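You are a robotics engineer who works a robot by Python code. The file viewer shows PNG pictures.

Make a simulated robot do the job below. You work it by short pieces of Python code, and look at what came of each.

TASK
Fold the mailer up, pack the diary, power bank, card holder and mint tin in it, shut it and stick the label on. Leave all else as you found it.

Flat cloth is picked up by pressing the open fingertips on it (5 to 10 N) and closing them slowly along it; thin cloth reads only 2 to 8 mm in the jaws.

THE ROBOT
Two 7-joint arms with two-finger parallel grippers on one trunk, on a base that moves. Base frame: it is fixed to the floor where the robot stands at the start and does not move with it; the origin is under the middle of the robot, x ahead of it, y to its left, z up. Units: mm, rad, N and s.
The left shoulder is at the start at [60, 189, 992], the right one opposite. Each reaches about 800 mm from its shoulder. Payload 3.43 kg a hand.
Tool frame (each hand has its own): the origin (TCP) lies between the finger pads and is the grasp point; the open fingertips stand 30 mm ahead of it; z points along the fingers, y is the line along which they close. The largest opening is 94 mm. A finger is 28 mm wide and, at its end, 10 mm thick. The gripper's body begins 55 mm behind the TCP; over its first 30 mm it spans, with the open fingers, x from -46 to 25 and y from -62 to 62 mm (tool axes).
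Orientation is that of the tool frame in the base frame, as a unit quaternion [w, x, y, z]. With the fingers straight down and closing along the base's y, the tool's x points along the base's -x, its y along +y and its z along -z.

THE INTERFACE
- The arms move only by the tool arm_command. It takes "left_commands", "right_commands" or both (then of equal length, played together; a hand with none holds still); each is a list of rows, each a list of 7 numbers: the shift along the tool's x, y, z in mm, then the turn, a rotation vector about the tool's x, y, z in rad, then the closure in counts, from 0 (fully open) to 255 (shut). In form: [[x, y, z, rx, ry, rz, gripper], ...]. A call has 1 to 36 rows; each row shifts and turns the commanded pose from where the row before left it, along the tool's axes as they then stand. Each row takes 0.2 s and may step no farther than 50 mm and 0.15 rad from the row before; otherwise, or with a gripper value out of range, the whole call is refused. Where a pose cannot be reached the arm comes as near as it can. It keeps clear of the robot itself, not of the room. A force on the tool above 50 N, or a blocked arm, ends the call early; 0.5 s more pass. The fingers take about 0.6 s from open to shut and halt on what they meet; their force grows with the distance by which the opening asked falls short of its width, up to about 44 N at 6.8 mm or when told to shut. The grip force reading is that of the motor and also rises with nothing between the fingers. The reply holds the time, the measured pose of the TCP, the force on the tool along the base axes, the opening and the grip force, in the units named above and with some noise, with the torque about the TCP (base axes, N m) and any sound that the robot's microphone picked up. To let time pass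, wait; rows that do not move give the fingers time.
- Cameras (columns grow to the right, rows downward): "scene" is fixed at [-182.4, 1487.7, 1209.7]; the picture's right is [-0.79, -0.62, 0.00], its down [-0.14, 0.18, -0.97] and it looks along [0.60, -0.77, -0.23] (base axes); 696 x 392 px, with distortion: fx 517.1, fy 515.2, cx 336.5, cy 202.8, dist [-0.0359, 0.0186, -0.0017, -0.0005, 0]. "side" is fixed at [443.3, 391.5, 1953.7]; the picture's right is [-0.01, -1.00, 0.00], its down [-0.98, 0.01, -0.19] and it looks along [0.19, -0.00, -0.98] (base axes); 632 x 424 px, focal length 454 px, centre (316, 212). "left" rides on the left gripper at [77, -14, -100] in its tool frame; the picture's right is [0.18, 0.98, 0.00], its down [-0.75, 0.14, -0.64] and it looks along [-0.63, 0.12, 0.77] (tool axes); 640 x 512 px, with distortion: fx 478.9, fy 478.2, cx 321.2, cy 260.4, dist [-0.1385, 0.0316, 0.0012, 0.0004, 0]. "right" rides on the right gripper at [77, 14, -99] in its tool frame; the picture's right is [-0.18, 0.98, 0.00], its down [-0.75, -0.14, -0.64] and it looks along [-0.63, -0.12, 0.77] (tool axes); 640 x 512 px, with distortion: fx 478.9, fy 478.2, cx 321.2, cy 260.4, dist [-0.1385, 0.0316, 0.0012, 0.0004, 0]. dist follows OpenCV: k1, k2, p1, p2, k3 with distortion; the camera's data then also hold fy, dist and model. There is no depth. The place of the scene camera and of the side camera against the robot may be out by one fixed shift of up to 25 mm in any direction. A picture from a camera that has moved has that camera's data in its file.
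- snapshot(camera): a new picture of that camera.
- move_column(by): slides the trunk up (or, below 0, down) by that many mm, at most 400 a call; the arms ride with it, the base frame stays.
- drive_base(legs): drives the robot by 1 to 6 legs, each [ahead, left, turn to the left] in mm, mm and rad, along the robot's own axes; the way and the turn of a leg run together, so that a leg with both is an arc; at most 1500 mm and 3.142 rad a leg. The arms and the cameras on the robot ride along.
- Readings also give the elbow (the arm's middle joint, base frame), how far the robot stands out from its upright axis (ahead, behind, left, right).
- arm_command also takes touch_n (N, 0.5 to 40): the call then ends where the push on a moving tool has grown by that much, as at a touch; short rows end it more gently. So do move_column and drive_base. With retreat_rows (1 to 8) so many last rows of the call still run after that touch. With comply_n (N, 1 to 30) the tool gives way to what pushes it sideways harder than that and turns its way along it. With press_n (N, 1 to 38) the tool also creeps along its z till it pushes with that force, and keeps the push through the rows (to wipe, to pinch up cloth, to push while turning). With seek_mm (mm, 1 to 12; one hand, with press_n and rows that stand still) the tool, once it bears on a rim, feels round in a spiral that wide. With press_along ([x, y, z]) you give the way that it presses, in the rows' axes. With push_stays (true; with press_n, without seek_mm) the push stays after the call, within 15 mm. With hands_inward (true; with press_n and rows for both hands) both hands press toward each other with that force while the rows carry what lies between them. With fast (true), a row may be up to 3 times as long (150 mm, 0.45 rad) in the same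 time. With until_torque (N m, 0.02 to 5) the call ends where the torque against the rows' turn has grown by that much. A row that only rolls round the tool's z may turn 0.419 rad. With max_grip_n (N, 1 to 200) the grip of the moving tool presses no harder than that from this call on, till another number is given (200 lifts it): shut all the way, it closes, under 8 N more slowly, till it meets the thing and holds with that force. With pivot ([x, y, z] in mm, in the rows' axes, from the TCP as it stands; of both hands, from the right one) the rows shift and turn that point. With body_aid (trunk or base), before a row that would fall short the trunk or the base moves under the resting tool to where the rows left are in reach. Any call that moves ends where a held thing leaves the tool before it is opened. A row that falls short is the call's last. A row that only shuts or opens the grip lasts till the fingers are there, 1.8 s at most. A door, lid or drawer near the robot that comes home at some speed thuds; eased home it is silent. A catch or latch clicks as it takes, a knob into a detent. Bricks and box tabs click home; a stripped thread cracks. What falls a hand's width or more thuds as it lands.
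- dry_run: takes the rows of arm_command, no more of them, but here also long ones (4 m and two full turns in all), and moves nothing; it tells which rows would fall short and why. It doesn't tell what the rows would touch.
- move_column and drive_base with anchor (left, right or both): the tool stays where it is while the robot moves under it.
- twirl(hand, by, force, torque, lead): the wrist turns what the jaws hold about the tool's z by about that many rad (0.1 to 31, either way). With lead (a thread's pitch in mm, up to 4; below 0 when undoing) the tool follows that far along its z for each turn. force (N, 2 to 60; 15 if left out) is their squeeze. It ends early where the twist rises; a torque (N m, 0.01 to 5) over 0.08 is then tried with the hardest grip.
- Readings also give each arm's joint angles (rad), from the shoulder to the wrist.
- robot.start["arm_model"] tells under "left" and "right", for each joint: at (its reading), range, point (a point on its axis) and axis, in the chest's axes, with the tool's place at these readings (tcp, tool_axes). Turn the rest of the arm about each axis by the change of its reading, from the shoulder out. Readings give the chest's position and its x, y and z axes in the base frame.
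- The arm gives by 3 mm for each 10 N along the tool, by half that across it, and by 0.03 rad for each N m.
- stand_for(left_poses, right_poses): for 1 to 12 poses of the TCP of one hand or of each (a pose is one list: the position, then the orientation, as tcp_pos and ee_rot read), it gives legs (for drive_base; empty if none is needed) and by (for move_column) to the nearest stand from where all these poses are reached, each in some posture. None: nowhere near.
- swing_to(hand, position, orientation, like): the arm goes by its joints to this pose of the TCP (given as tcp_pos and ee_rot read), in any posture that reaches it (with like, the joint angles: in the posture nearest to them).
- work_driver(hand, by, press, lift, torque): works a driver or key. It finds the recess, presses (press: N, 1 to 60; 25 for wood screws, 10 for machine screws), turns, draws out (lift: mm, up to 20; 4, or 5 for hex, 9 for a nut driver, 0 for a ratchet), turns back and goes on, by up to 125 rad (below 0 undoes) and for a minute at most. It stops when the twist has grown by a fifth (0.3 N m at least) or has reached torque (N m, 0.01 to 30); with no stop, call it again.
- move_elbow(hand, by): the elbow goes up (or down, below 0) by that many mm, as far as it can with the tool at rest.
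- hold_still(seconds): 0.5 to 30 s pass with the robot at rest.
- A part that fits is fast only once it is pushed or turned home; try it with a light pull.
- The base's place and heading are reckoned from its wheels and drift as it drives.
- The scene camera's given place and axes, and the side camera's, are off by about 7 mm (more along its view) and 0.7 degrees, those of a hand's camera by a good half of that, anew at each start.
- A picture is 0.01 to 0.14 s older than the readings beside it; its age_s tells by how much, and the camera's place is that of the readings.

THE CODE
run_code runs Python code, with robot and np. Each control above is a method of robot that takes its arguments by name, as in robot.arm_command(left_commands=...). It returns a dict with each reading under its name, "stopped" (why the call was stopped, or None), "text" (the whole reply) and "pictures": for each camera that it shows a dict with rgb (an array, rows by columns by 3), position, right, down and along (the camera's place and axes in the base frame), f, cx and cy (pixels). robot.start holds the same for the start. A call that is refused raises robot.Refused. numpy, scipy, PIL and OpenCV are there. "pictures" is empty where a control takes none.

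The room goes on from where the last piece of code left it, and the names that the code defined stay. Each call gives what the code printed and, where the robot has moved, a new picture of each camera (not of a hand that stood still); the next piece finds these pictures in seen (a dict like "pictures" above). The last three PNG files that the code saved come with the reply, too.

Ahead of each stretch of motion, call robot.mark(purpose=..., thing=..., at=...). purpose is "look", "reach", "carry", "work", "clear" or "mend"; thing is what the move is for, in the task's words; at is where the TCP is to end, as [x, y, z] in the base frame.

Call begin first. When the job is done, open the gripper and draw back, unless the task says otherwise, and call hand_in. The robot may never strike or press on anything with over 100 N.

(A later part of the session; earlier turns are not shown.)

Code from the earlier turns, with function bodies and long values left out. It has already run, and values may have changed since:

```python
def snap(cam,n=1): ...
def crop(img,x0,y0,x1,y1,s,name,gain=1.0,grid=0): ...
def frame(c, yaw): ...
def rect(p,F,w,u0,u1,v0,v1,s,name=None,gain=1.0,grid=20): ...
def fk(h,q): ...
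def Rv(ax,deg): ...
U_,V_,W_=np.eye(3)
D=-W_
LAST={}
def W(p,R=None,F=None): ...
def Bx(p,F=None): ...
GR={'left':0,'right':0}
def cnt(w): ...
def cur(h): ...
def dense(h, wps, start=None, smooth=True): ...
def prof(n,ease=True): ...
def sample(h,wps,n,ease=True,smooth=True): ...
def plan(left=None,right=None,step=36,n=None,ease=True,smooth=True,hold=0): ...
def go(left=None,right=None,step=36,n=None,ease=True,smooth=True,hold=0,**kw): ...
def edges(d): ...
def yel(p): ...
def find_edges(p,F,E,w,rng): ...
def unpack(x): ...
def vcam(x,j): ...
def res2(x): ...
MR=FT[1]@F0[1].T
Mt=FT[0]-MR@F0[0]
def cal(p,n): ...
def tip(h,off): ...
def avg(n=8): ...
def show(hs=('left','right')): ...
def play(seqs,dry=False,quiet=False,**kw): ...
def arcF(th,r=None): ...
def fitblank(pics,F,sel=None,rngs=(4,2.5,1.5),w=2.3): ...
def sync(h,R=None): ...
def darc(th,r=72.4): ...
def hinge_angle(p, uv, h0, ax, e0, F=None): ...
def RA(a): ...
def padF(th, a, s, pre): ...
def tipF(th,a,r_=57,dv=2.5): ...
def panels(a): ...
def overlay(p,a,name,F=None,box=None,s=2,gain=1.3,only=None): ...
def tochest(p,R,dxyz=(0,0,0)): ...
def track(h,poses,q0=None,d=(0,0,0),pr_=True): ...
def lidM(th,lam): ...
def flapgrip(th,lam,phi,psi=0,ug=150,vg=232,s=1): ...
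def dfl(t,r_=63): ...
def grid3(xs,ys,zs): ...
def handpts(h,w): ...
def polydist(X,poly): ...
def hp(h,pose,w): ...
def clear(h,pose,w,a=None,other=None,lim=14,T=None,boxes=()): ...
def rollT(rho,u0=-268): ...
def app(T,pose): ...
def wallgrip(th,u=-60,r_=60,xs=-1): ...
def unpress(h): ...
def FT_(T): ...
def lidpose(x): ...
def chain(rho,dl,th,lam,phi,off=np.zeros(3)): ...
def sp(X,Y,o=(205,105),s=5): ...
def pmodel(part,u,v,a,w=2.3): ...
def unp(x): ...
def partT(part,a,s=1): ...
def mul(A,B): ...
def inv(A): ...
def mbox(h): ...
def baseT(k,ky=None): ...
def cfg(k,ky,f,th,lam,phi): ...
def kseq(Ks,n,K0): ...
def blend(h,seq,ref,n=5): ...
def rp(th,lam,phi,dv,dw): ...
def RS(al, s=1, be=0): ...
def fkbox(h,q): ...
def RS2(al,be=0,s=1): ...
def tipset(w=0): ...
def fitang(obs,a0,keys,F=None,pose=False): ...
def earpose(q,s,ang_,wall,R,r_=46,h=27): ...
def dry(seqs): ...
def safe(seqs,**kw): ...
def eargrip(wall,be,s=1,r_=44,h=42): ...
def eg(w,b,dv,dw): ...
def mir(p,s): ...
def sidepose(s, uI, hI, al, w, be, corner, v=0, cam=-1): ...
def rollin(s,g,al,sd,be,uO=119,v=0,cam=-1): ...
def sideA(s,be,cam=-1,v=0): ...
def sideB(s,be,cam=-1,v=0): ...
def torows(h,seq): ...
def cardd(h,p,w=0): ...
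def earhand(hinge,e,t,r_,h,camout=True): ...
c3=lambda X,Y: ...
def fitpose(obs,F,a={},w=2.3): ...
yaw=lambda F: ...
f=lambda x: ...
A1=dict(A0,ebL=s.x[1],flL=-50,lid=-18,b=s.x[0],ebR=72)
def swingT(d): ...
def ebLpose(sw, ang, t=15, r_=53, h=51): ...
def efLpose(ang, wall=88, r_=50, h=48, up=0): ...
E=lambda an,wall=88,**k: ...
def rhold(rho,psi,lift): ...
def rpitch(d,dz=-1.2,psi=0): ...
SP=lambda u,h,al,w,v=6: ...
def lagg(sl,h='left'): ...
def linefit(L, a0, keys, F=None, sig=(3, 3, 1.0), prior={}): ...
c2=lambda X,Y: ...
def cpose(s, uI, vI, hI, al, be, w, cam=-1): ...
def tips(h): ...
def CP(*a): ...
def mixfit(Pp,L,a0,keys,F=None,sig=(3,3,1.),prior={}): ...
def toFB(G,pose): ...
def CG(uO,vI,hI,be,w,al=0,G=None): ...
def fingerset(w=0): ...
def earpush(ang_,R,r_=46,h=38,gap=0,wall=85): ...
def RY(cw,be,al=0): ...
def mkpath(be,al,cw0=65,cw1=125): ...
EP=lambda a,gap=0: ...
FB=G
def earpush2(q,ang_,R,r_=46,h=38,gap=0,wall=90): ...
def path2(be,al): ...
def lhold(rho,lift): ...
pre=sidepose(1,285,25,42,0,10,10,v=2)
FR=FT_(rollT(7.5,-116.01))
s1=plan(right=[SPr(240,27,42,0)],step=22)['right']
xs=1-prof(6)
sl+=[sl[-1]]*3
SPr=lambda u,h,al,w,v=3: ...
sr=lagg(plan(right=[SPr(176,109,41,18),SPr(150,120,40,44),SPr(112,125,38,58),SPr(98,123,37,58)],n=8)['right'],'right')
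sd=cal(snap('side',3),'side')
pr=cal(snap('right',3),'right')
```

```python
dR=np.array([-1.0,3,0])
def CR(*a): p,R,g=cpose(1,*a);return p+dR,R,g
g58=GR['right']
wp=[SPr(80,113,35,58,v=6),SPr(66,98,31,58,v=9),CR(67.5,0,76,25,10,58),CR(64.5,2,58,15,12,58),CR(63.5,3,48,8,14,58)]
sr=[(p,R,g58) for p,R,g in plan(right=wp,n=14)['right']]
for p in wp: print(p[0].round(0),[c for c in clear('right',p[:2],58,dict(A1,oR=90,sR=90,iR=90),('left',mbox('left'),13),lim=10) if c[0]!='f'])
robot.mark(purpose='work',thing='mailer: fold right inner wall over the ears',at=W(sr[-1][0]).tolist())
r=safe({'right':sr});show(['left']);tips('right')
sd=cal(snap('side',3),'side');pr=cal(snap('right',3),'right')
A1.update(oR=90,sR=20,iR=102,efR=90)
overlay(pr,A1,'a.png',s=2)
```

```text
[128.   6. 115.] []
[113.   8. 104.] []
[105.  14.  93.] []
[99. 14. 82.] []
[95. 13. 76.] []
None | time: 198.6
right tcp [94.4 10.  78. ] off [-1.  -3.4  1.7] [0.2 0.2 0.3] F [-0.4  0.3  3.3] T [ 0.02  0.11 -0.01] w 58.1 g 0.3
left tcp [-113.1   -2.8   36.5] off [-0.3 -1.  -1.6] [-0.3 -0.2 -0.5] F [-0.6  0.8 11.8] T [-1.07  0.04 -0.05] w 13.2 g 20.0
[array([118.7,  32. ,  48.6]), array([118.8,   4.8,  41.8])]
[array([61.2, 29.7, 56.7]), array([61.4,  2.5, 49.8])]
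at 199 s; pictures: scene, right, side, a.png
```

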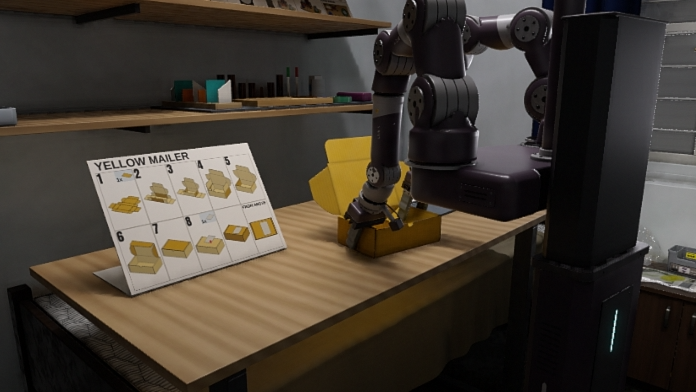

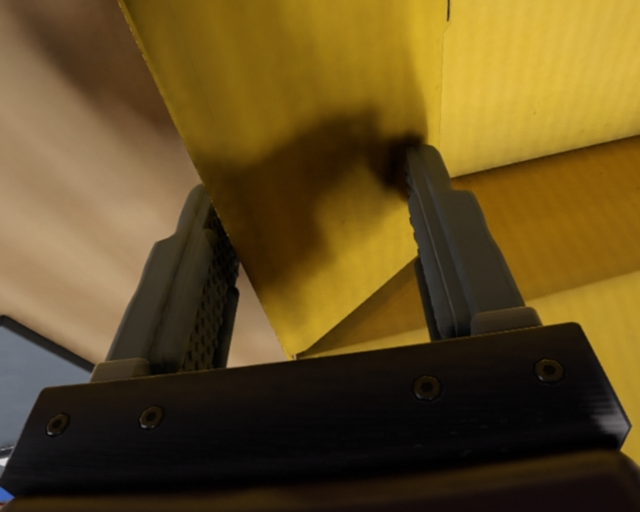

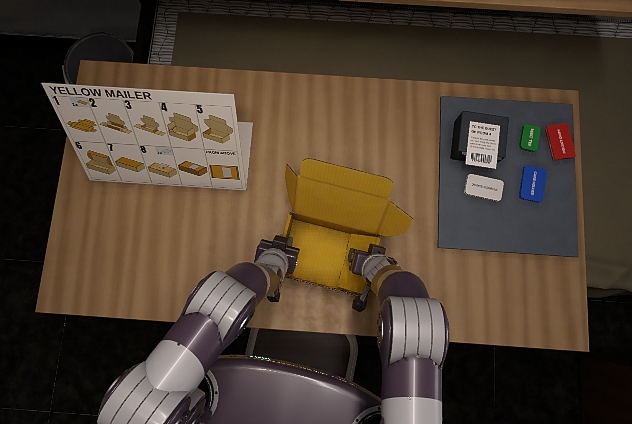

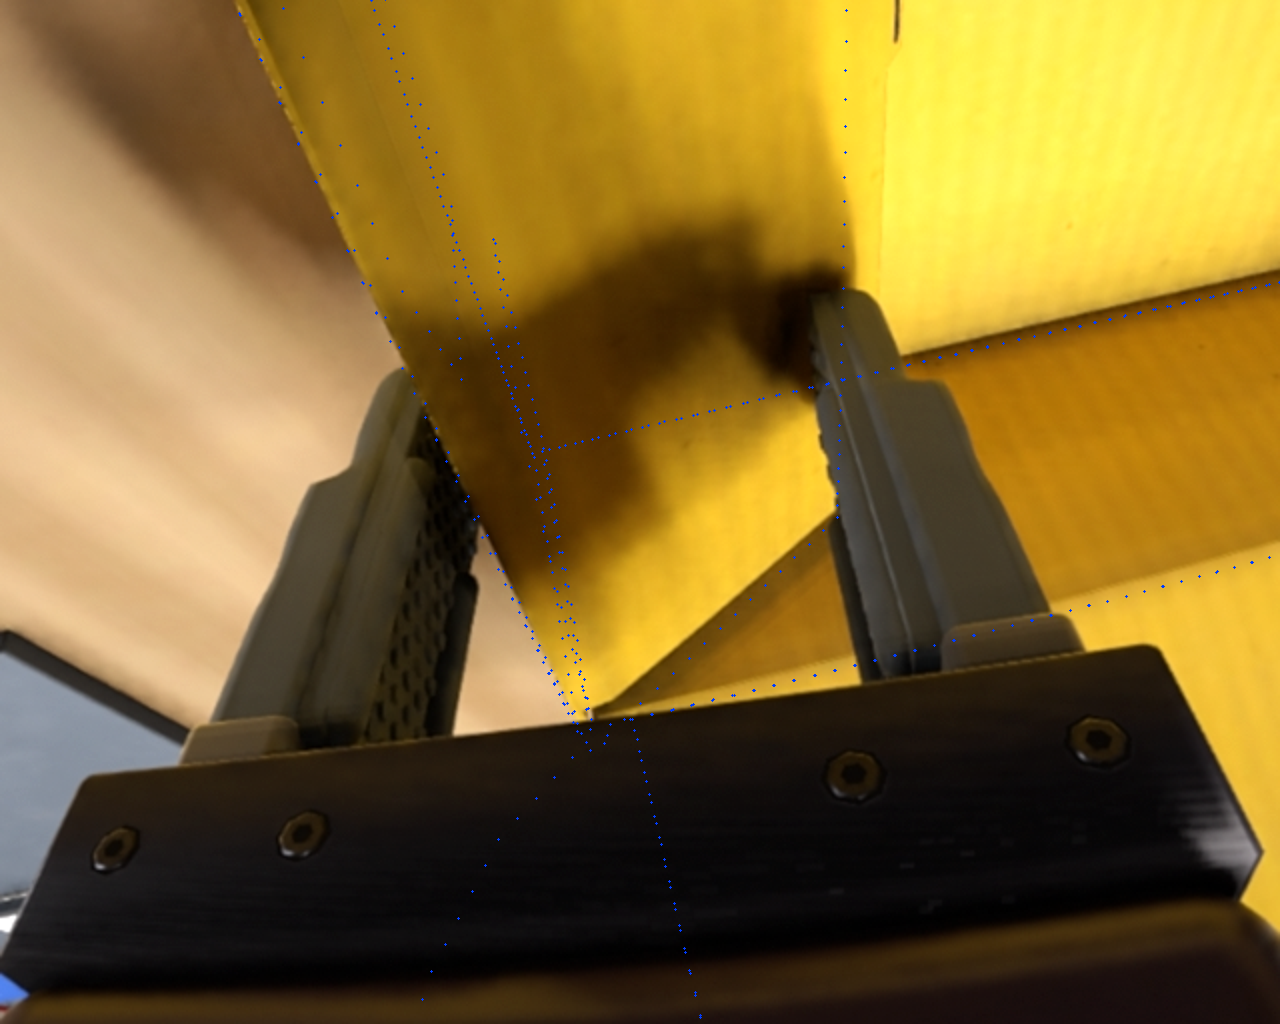

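```python
L=[(pr,'i',(266,-60),(266,60),0,[c2(888,70),c2(880,290)]),
(pr,'i',(196,71),(266,68.3),0,[c2(835,513),c2(600,712)]),
(pr,'o',(189,-60),(189,60),0,[c2(238,0),c2(400,352),c2(480,520),c2(575,715)]),
(pr,'base',(-100,72.45),(100,72.45),2.3,[c2(905,354),c2(1275,270)])]
Pp=[(pr,'i',269,-24.5,0,c2(897,40))]
A2,G=mixfit([],L,dict(A1,sR=50,iR=70),['oR','sR','iR'],prior={'oR':(90,1)},sig=(2,2,.7))
for part,u in[('o',116),('o',189),('i',196),('i',266)]: print(part,u,Bx(W(pmodel(part,u,10,A2,1.15),F=G)).round(1))
overlay(pr,A2,'a.png',s=2,F=G)
```

```text
{'oR': 90.3, 'sR': 102.8, 'iR': 16.0} [-1.1 -2.9  0.3] [ 0.6 -0.1  0.8 -0.2 -0.2 -0.1 -0.   0.1  0.3  0.5 -0.5 -1.4  0.4  0.3]
o 116 [114.9   7.7   1.1]
o 189 [114.5   7.7  74.1]
i 196 [107.7   7.7  72.6]
i 266 [46.5  7.4 38.5]
at 199 s; pictures: a.png
```

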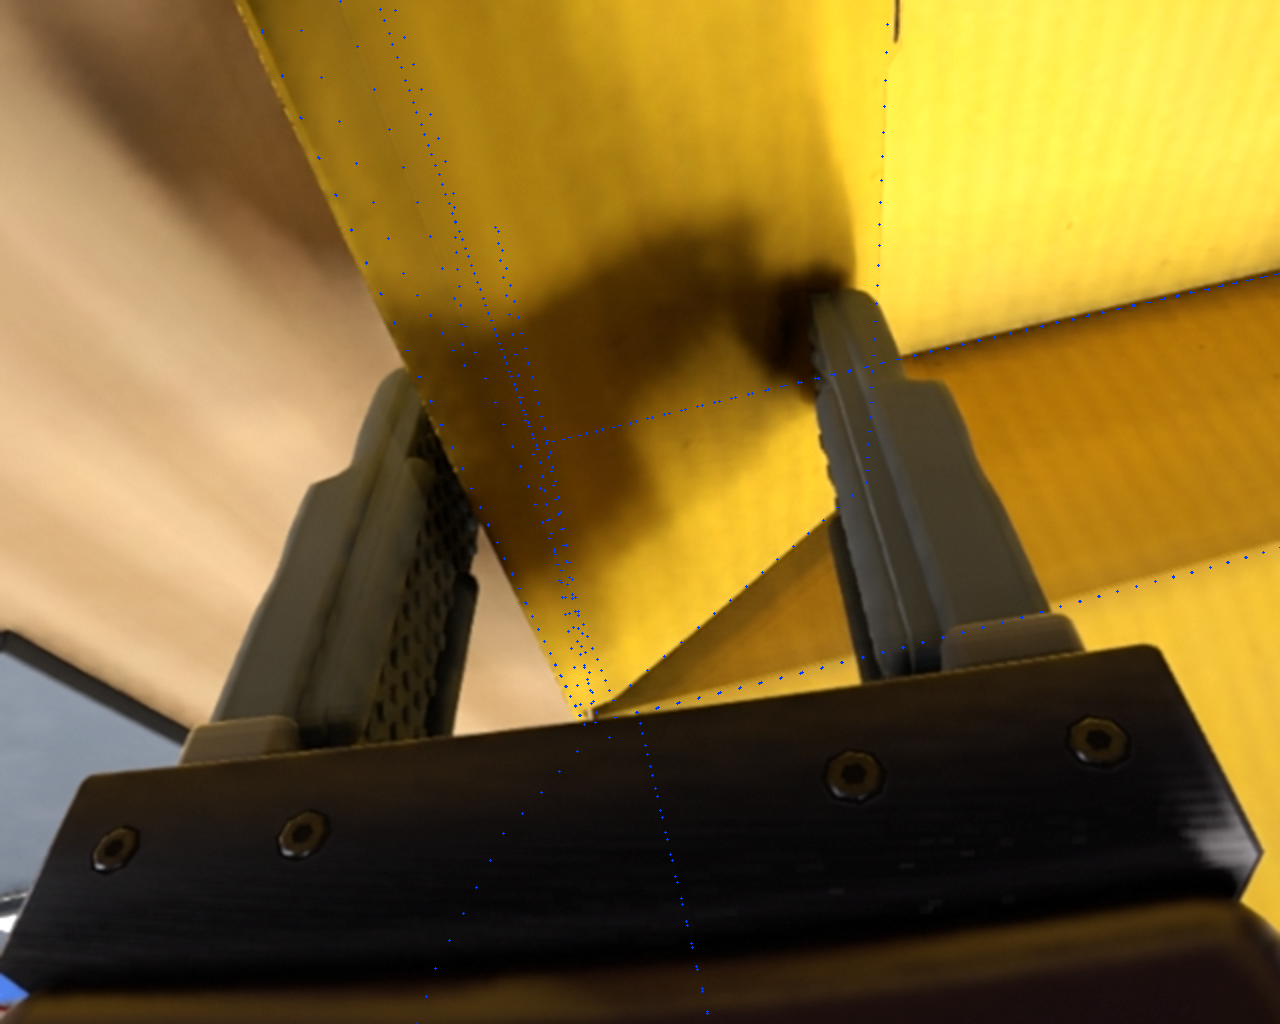

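```python
dR=np.array([1.0,3,-1])
rows=[(62.5,3,43,6.5,15.5,57),(66.5,3,37,5,17,53),(71.3,3,31,3.5,19,48),(76,3,26,2.5,21,43),(81,3,22,1.5,22.5,38),(86,3,19.5,.5,24,33),(91,3,18,0,25.5,28)]
sr=[CR(*a) for a in rows]
gs=[g58,g58]+[s_[2] for s_ in sr[1:]]
sr=[(p,R,g) for (p,R,_),g in zip(sr+[sr[-1]],gs)]
robot.mark(purpose='work',thing='mailer: fold right inner wall down',at=W(sr[-1][0]).tolist())
r=safe({'right':sr});show(['left']);tips('right')
pr=cal(snap('right',3),'right')
overlay(pr,dict(A2,sR=100,iR=63),'a.png',s=2,F=G)
```

```text
None | time: 201.7
right tcp [105.6   3.6  51.2] off [-0.4 -2.1  1.1] [0.3 0.4 0.1] F [-0.9  1.   2.2] T [ 0.03  0.23 -0.01] w 29.3 g 6.9
left tcp [-112.9   -2.8   37.4] off [-0.  -1.  -0.7] [-0.1 -0.3 -0.9] F [ 0.6 -0.9  9.8] T [-0.99  0.   -0.17] w 13.2 g 20.2
[array([120. ,  29.3,  30.2]), array([120. ,   4.1,  18. ])]
[array([90.7, 29.2, 30.4]), array([90.7,  4. , 18.2])]
at 202 s; pictures: scene, right, side, a.png
```

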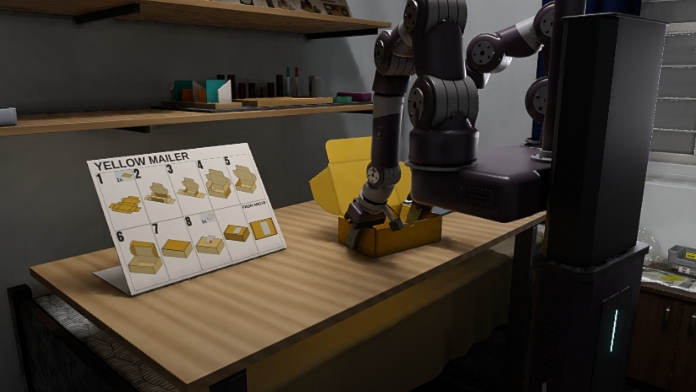

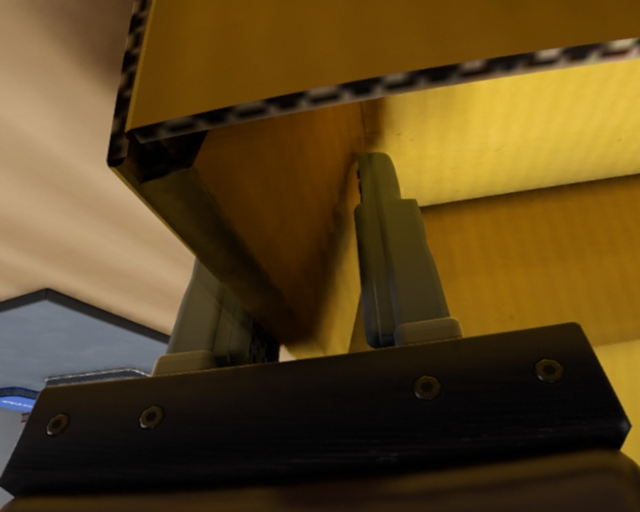

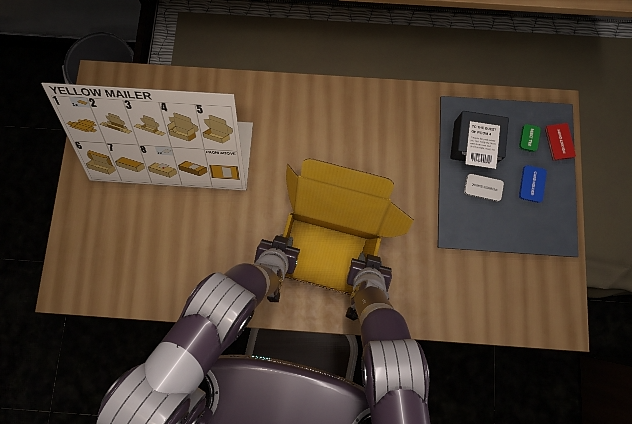

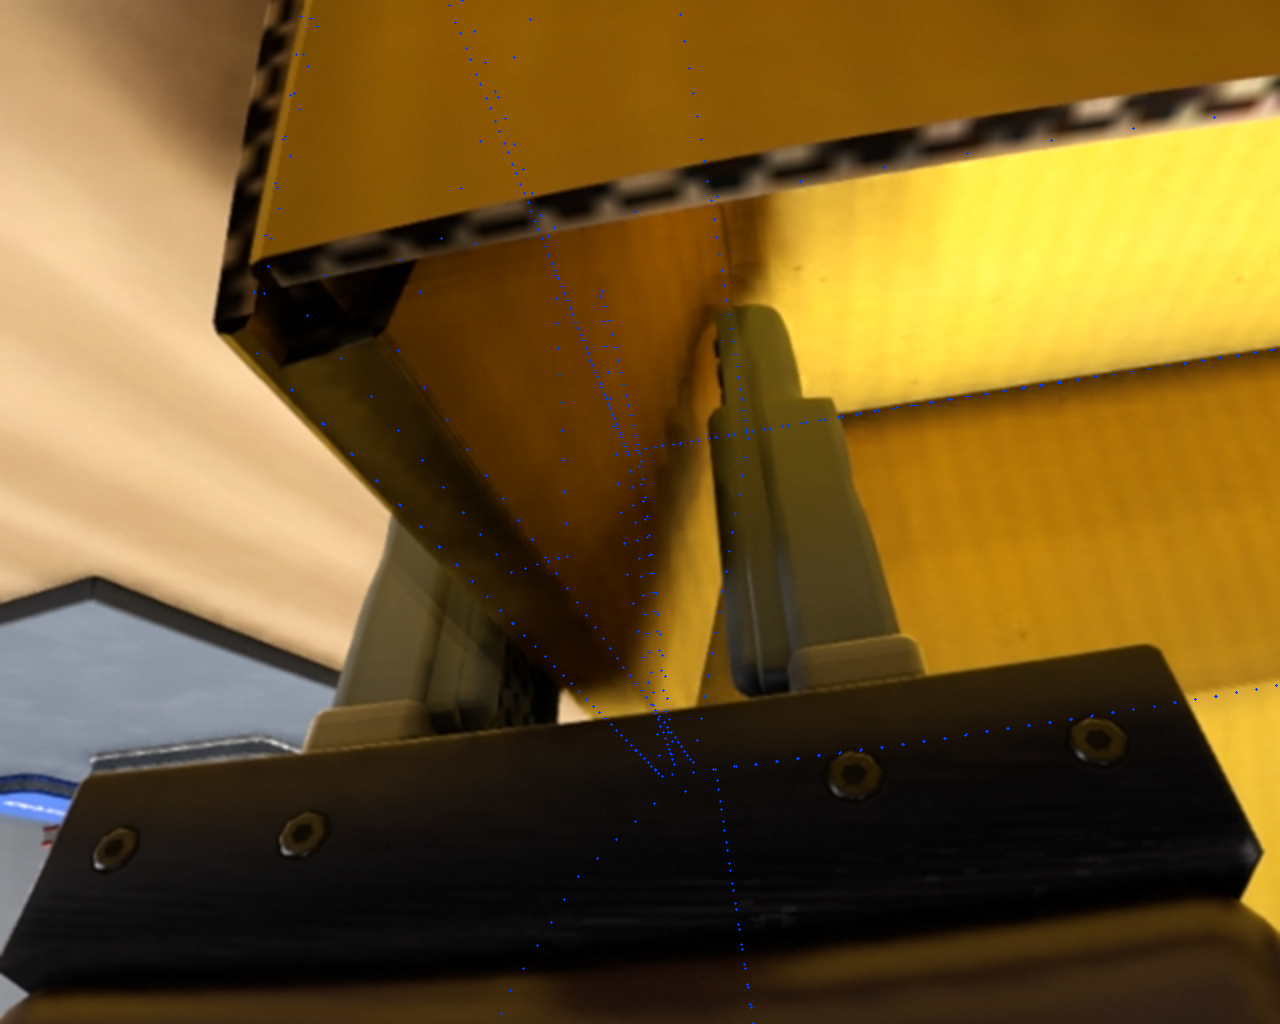

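```python
fin=CR(118.8-13.4,3,15,0,29,13.4)
sr=plan(right=[fin],n=4,ease=False)['right'];sr=[(p,R,g) for (p,R,_),g in zip(sr,[cnt(25),255,255,255])];sr+=[sr[-1]]*5
robot.mark(purpose='work',thing='mailer: press right inner wall out against the ears',at=W(sr[-1][0]).tolist())
r=safe({'right':sr},max_grip_n=20);show(['left']);tips('right')
pr=cal(snap('right',3),'right')
crop(pr['rgb'],100,40,420,380,3,'a.png',2.2,grid=20)
```

```text
None | time: 203.6
right tcp [110.3   2.7  51.5] off [-2.8 -1.   4.5] [0.5 1.4 0.5] Fm [-6.1  0.9 10.3] T [0.05 0.82 0.04] w 18.0 g 17.2
left tcp [-113.    -2.7   37.3] off [-0.2 -1.  -0.8] [-0.1 -0.2 -0.5] Fm [2.6 0.8 9.8] T [-0.9  -0.11 -0.11] w 13.2 g 20.3
[array([118.6,  29.7,  32.1]), array([118.4,   5.3,  18.3])]
[array([100.6,  29.5,  32.5]), array([100.4,   5.1,  18.8])]
at 204 s; pictures: scene, right, side, a.png
```

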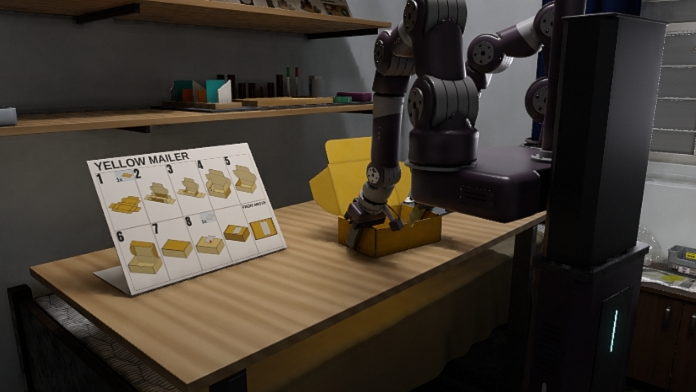

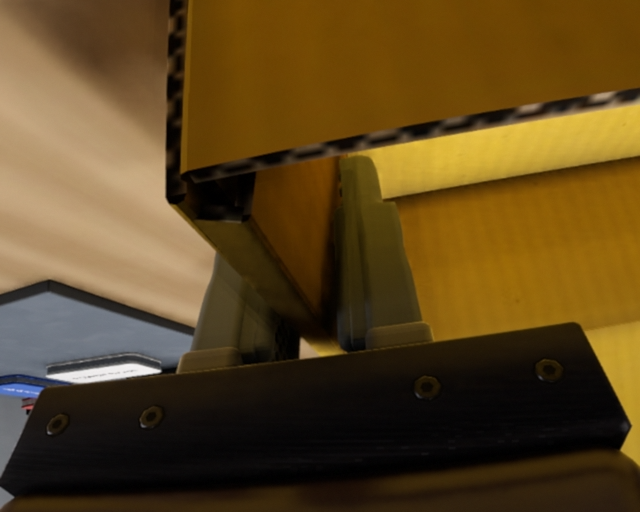

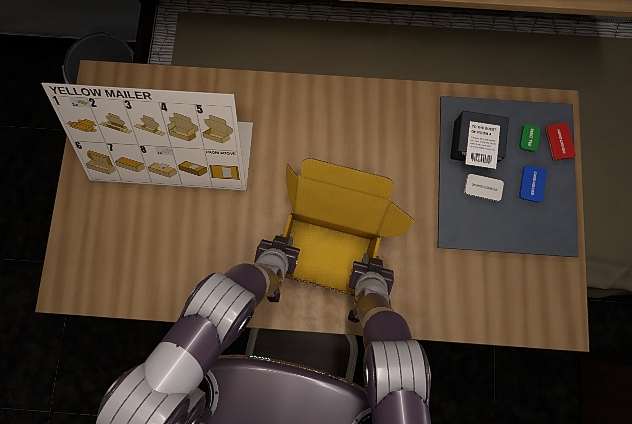

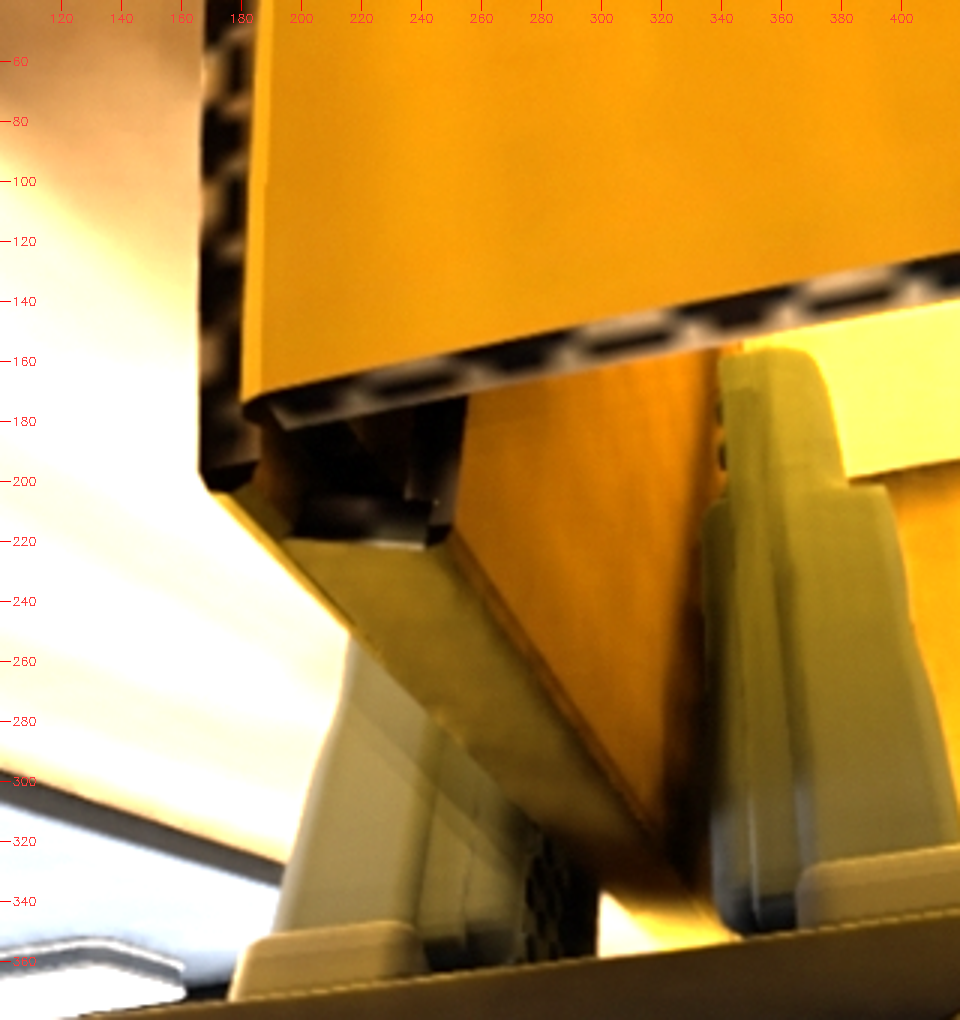

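```python
p,R=cur('right')
sr=[(p+[0,0,z],R,255) for z in(2,4)]+[(p+[0,0,4],R,255)]*6
r=safe({'right':sr},max_grip_n=32);show(['left']);tips('right')
pr=cal(snap('right',3),'right')
crop(pr['rgb'],100,40,420,380,3,'a.png',2.2,grid=20)
```

```text
None | time: 205.3
right tcp [112.6   0.8  51.4] off [-0.5 -2.9  0.4] [ 0.3  0.6 -0.2] Fm [0.2 2.7 2.4] T [-0.14  0.29 -0.25] w 14.9 g 25.6
left tcp [-112.5   -3.    37.5] off [ 0.3 -1.3 -0.6] [ 0.2 -0.2 -0.9] Fm [ 0.7 -0.9 10.6] T [-0.79 -0.06 -0.23] w 13.2 g 20.6
[array([120. ,  27.6,  32. ]), array([119.7,   3.2,  18.3])]
[array([105.1,  27.7,  32.2]), array([104.8,   3.3,  18.5])]
at 205 s; pictures: scene, right, side, a.png
```

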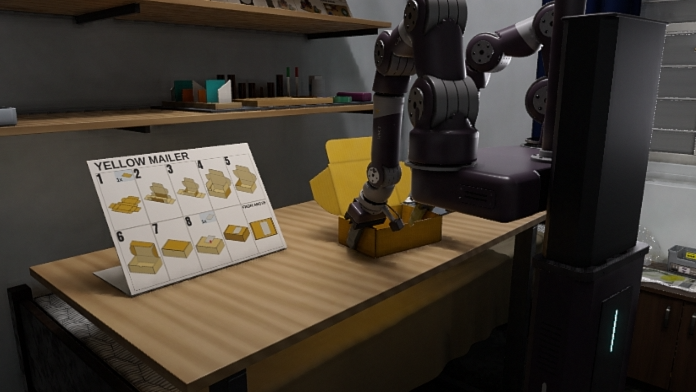

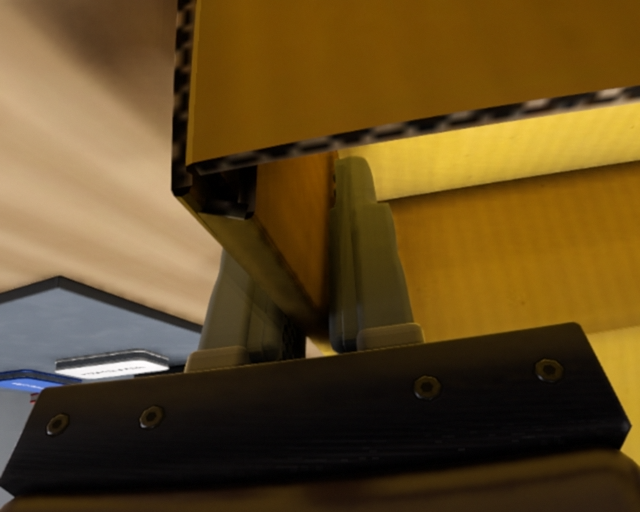

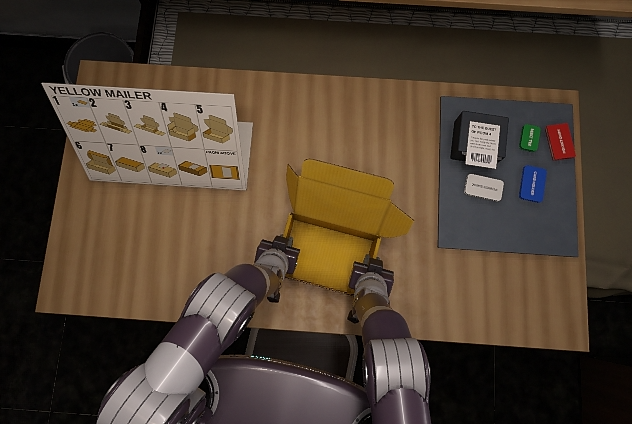

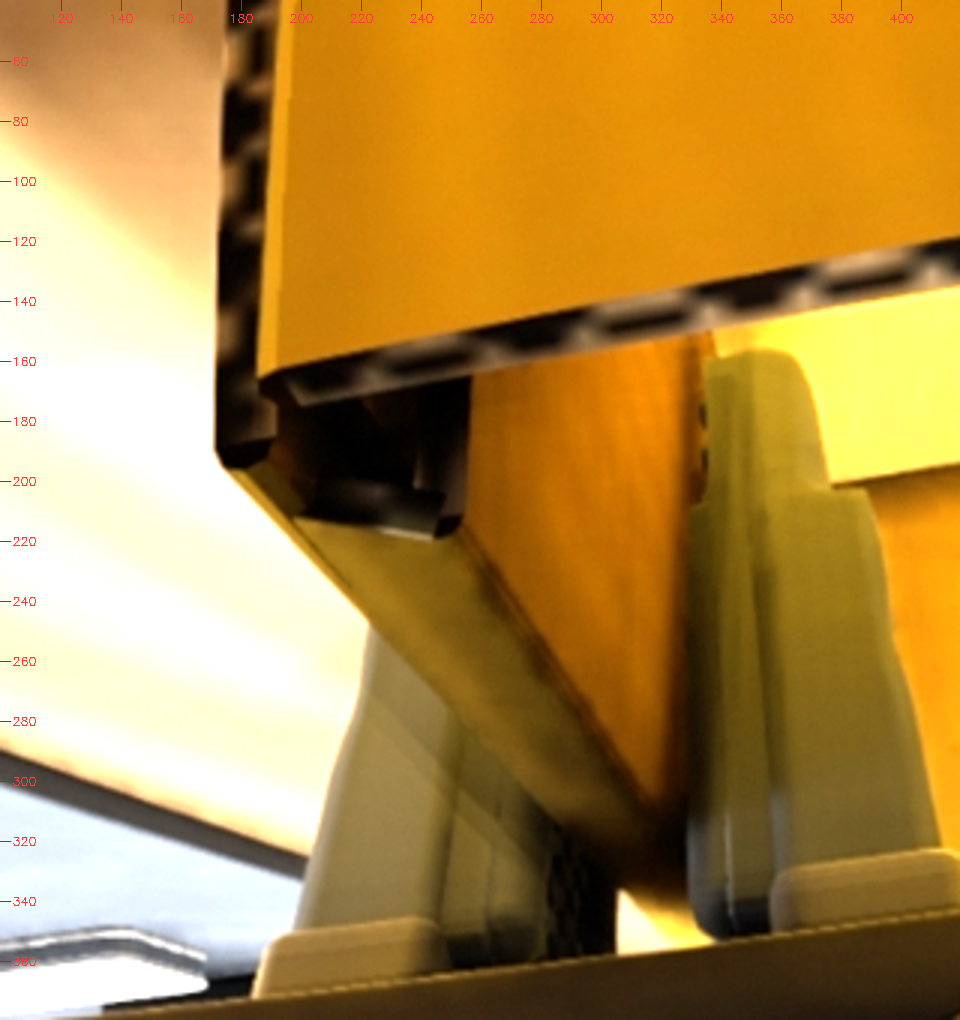

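```python
p,R=cur('right')
r=play({'right':[(p,R,255)]*7},max_grip_n=40);show(['left']);tips('right')
pr=cal(snap('right',3),'right')
crop(pr['rgb'],100,40,420,380,3,'a.png',2.2,grid=20)
```

```text
None | time: 206.8
right tcp [1.117e+02 1.000e-01 5.120e+01] off [-1.4 -3.6  0.2] [-0.  -0.  -0.2] Fm [0.8 2.7 3.1] T [-0.11 -0.08 -0.27] w 12.6 g 40.0
left tcp [-112.9   -3.    37.5] off [-0.1 -1.3 -0.6] [ 0.2 -0.1 -0.8] Fm [ 0.3 -1.  10.5] T [-0.75 -0.04 -0.16] w 13.2 g 20.8
[array([118.1,  26.9,  31.8]), array([118. ,   2.4,  18.2])]
[array([105.5,  26.9,  31.8]), array([105.4,   2.4,  18.2])]
at 207 s; pictures: scene, side, a.png
```

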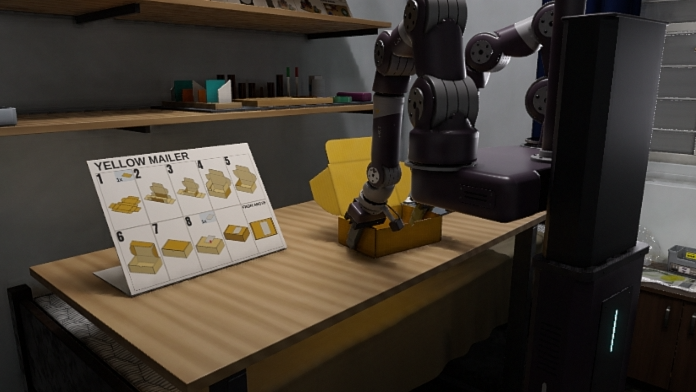

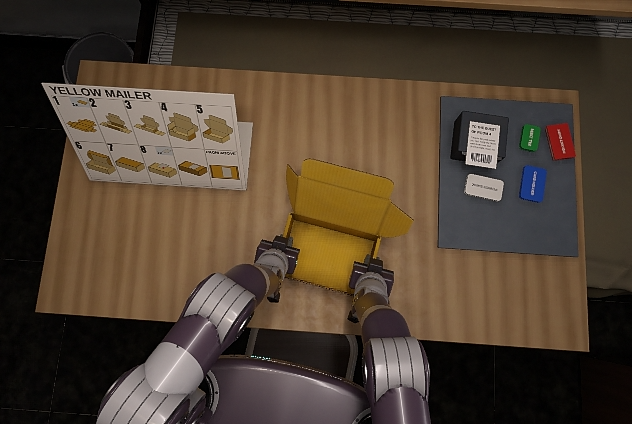

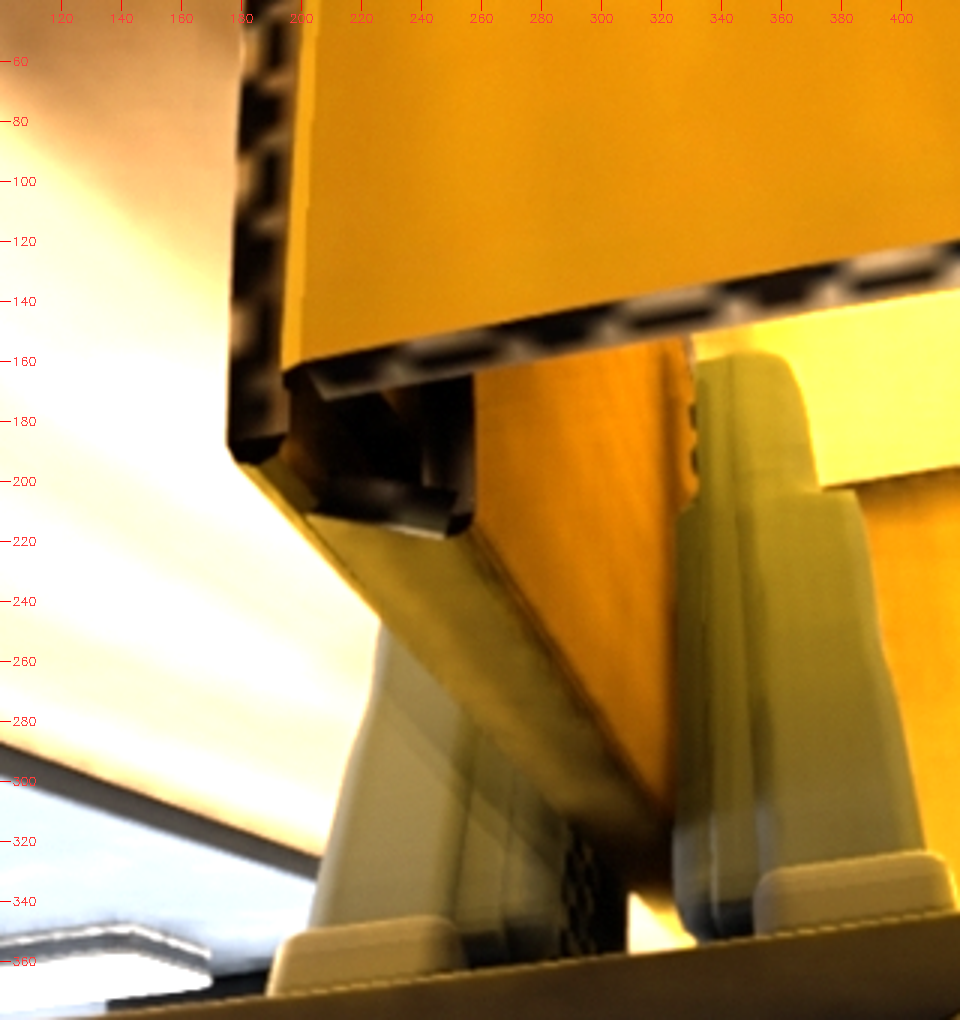

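```python
p,R=cur('right')
sr=[(p,Rv(U_,d)@R,255) for d in(0.7,1.4)];sr+=[sr[-1]]*12
robot.mark(purpose='work',thing='mailer: press right wall top down till the tabs click',at=W(p+[0,0,-14]).tolist())
r=play({'right':sr},press_n=34,press_along=(sr[-1][1].T@D).tolist(),push_stays=True,max_grip_n=12);show(['left']);tips('right');print(tip('right',[25,0,-55]))
pr=cal(snap('right',3),'right')
crop(pr['rgb'],100,40,420,380,3,'a.png',2.2,grid=20)
```

```text
None | time: 209.8 heard: click, click
right tcp [111.9   0.4  38.3] off [0. 0. 0.] [0. 0. 0.] Fm [ 5.6 -0.5 27.5] T [-1.16 -0.12 -0.19] w 13.8 g 11.0
left tcp [-112.9   -3.6   36.3] off [-0.  -1.9 -1.8] [ 0.1 -0.2 -0.6] Fm [-0.6  1.9  9.1] T [-1.01  0.06 -0.12] w 13.2 g 20.8
[array([119. ,  27.3,  19.1]), array([119. ,   2.9,   5.4])]
[array([105.2,  27.3,  19. ]), array([105.2,   2.9,   5.3])]
[111.55108195 -48.37119671  73.98914335]
at 210 s; pictures: scene, right, side, a.png
```

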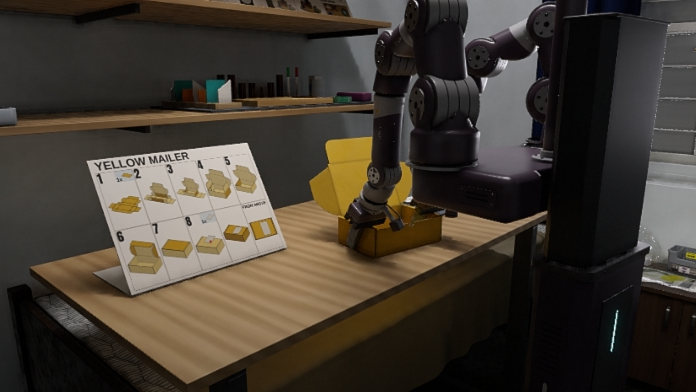

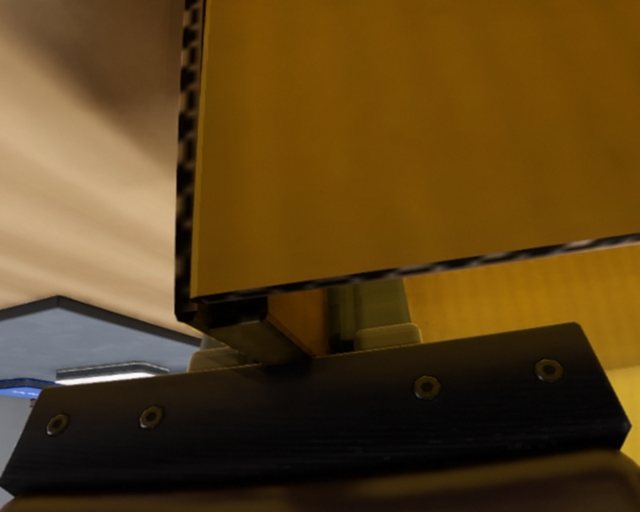

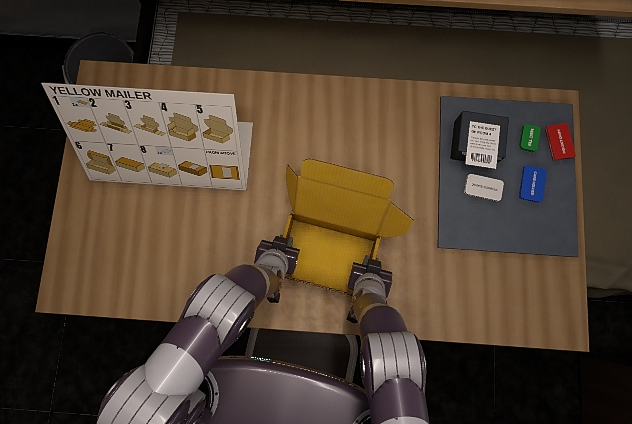

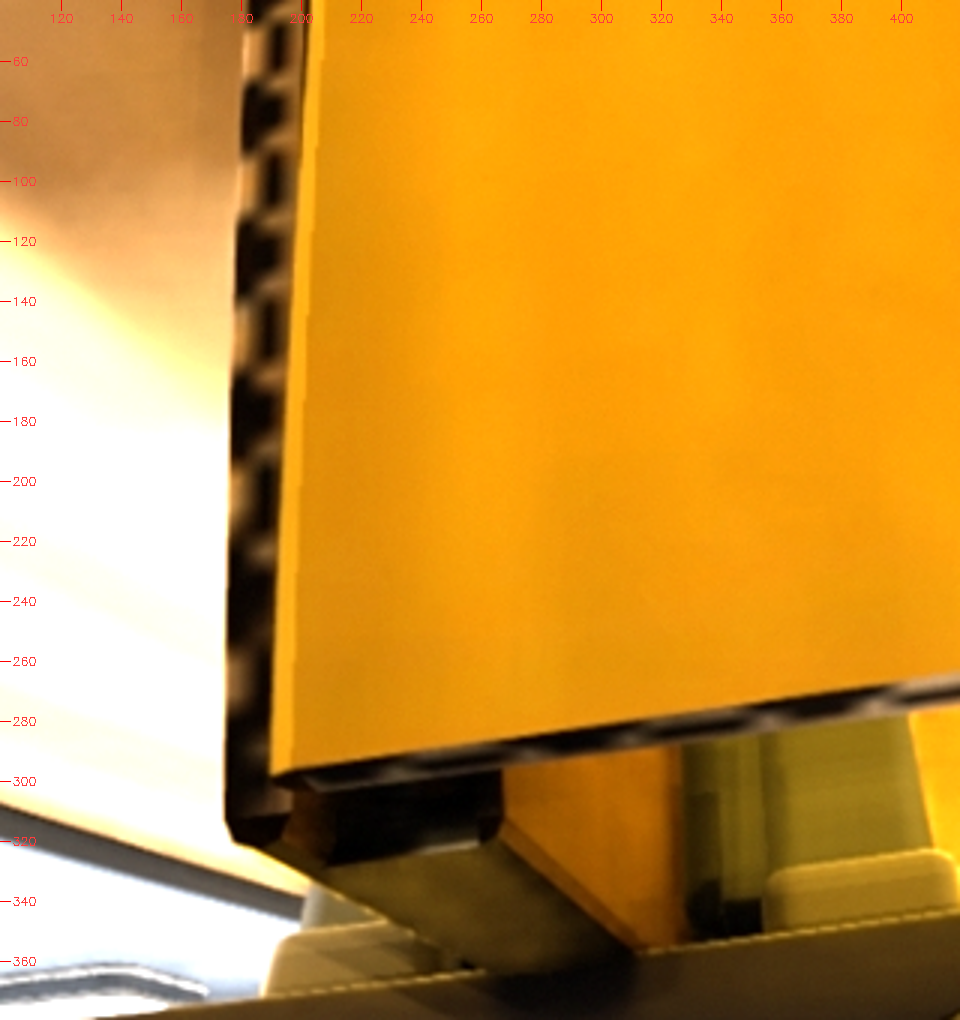

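```python
sd=cal(snap('side',10),'side');sc=cal(snap('scene',6),'scene')
F0=frame([0,0,FB[0][2]],0.0)   # u = -y, v = x
rect(sd,F0,18,-110,290,620,1000,3,'a.png',1.2,grid=20)
crop(sd['rgb'],440,95,590,215,8,'b.png',1.2,grid=10)
print(LAST['robot x, y, heading'],LAST['chest position'],FB[0],yaw(FB),MR,Mt)
for h in('left','right'):
    p,R,P_,A_=fk(h,LAST[h+'_joint angles']);print(h,P_.round(0),p.round(0))
```

```text
[169.9, 496.5, -0.224] [168.0, 497.6, 1166.0] [553.94234718 393.1682781  780.47311334] -14.871488286441066 [[ 0.99988807 -0.01496138  0.        ]
 [ 0.01496138  0.99988807  0.        ]
 [ 0.          0.          1.        ]] [ 8.43153098  0.35077163 -0.21068062]
left [[  59.  189. -100.]
 [  59.  189.    0.]
 [  97.  175.  154.]
 [ 240.  123.   97.]
 [ 282.  108.   15.]
 [ 301.  101. -168.]
 [ 335.  100. -229.]] [ 400.   97. -347.]
right [[  59. -189. -100.]
 [  59. -189.    1.]
 [  77. -183.  158.]
 [ 220. -143.   93.]
 [ 267. -130.   13.]
 [ 295. -122. -168.]
 [ 329. -124. -229.]] [ 395. -127. -347.]
at 210 s; pictures: a.png, b.png
```

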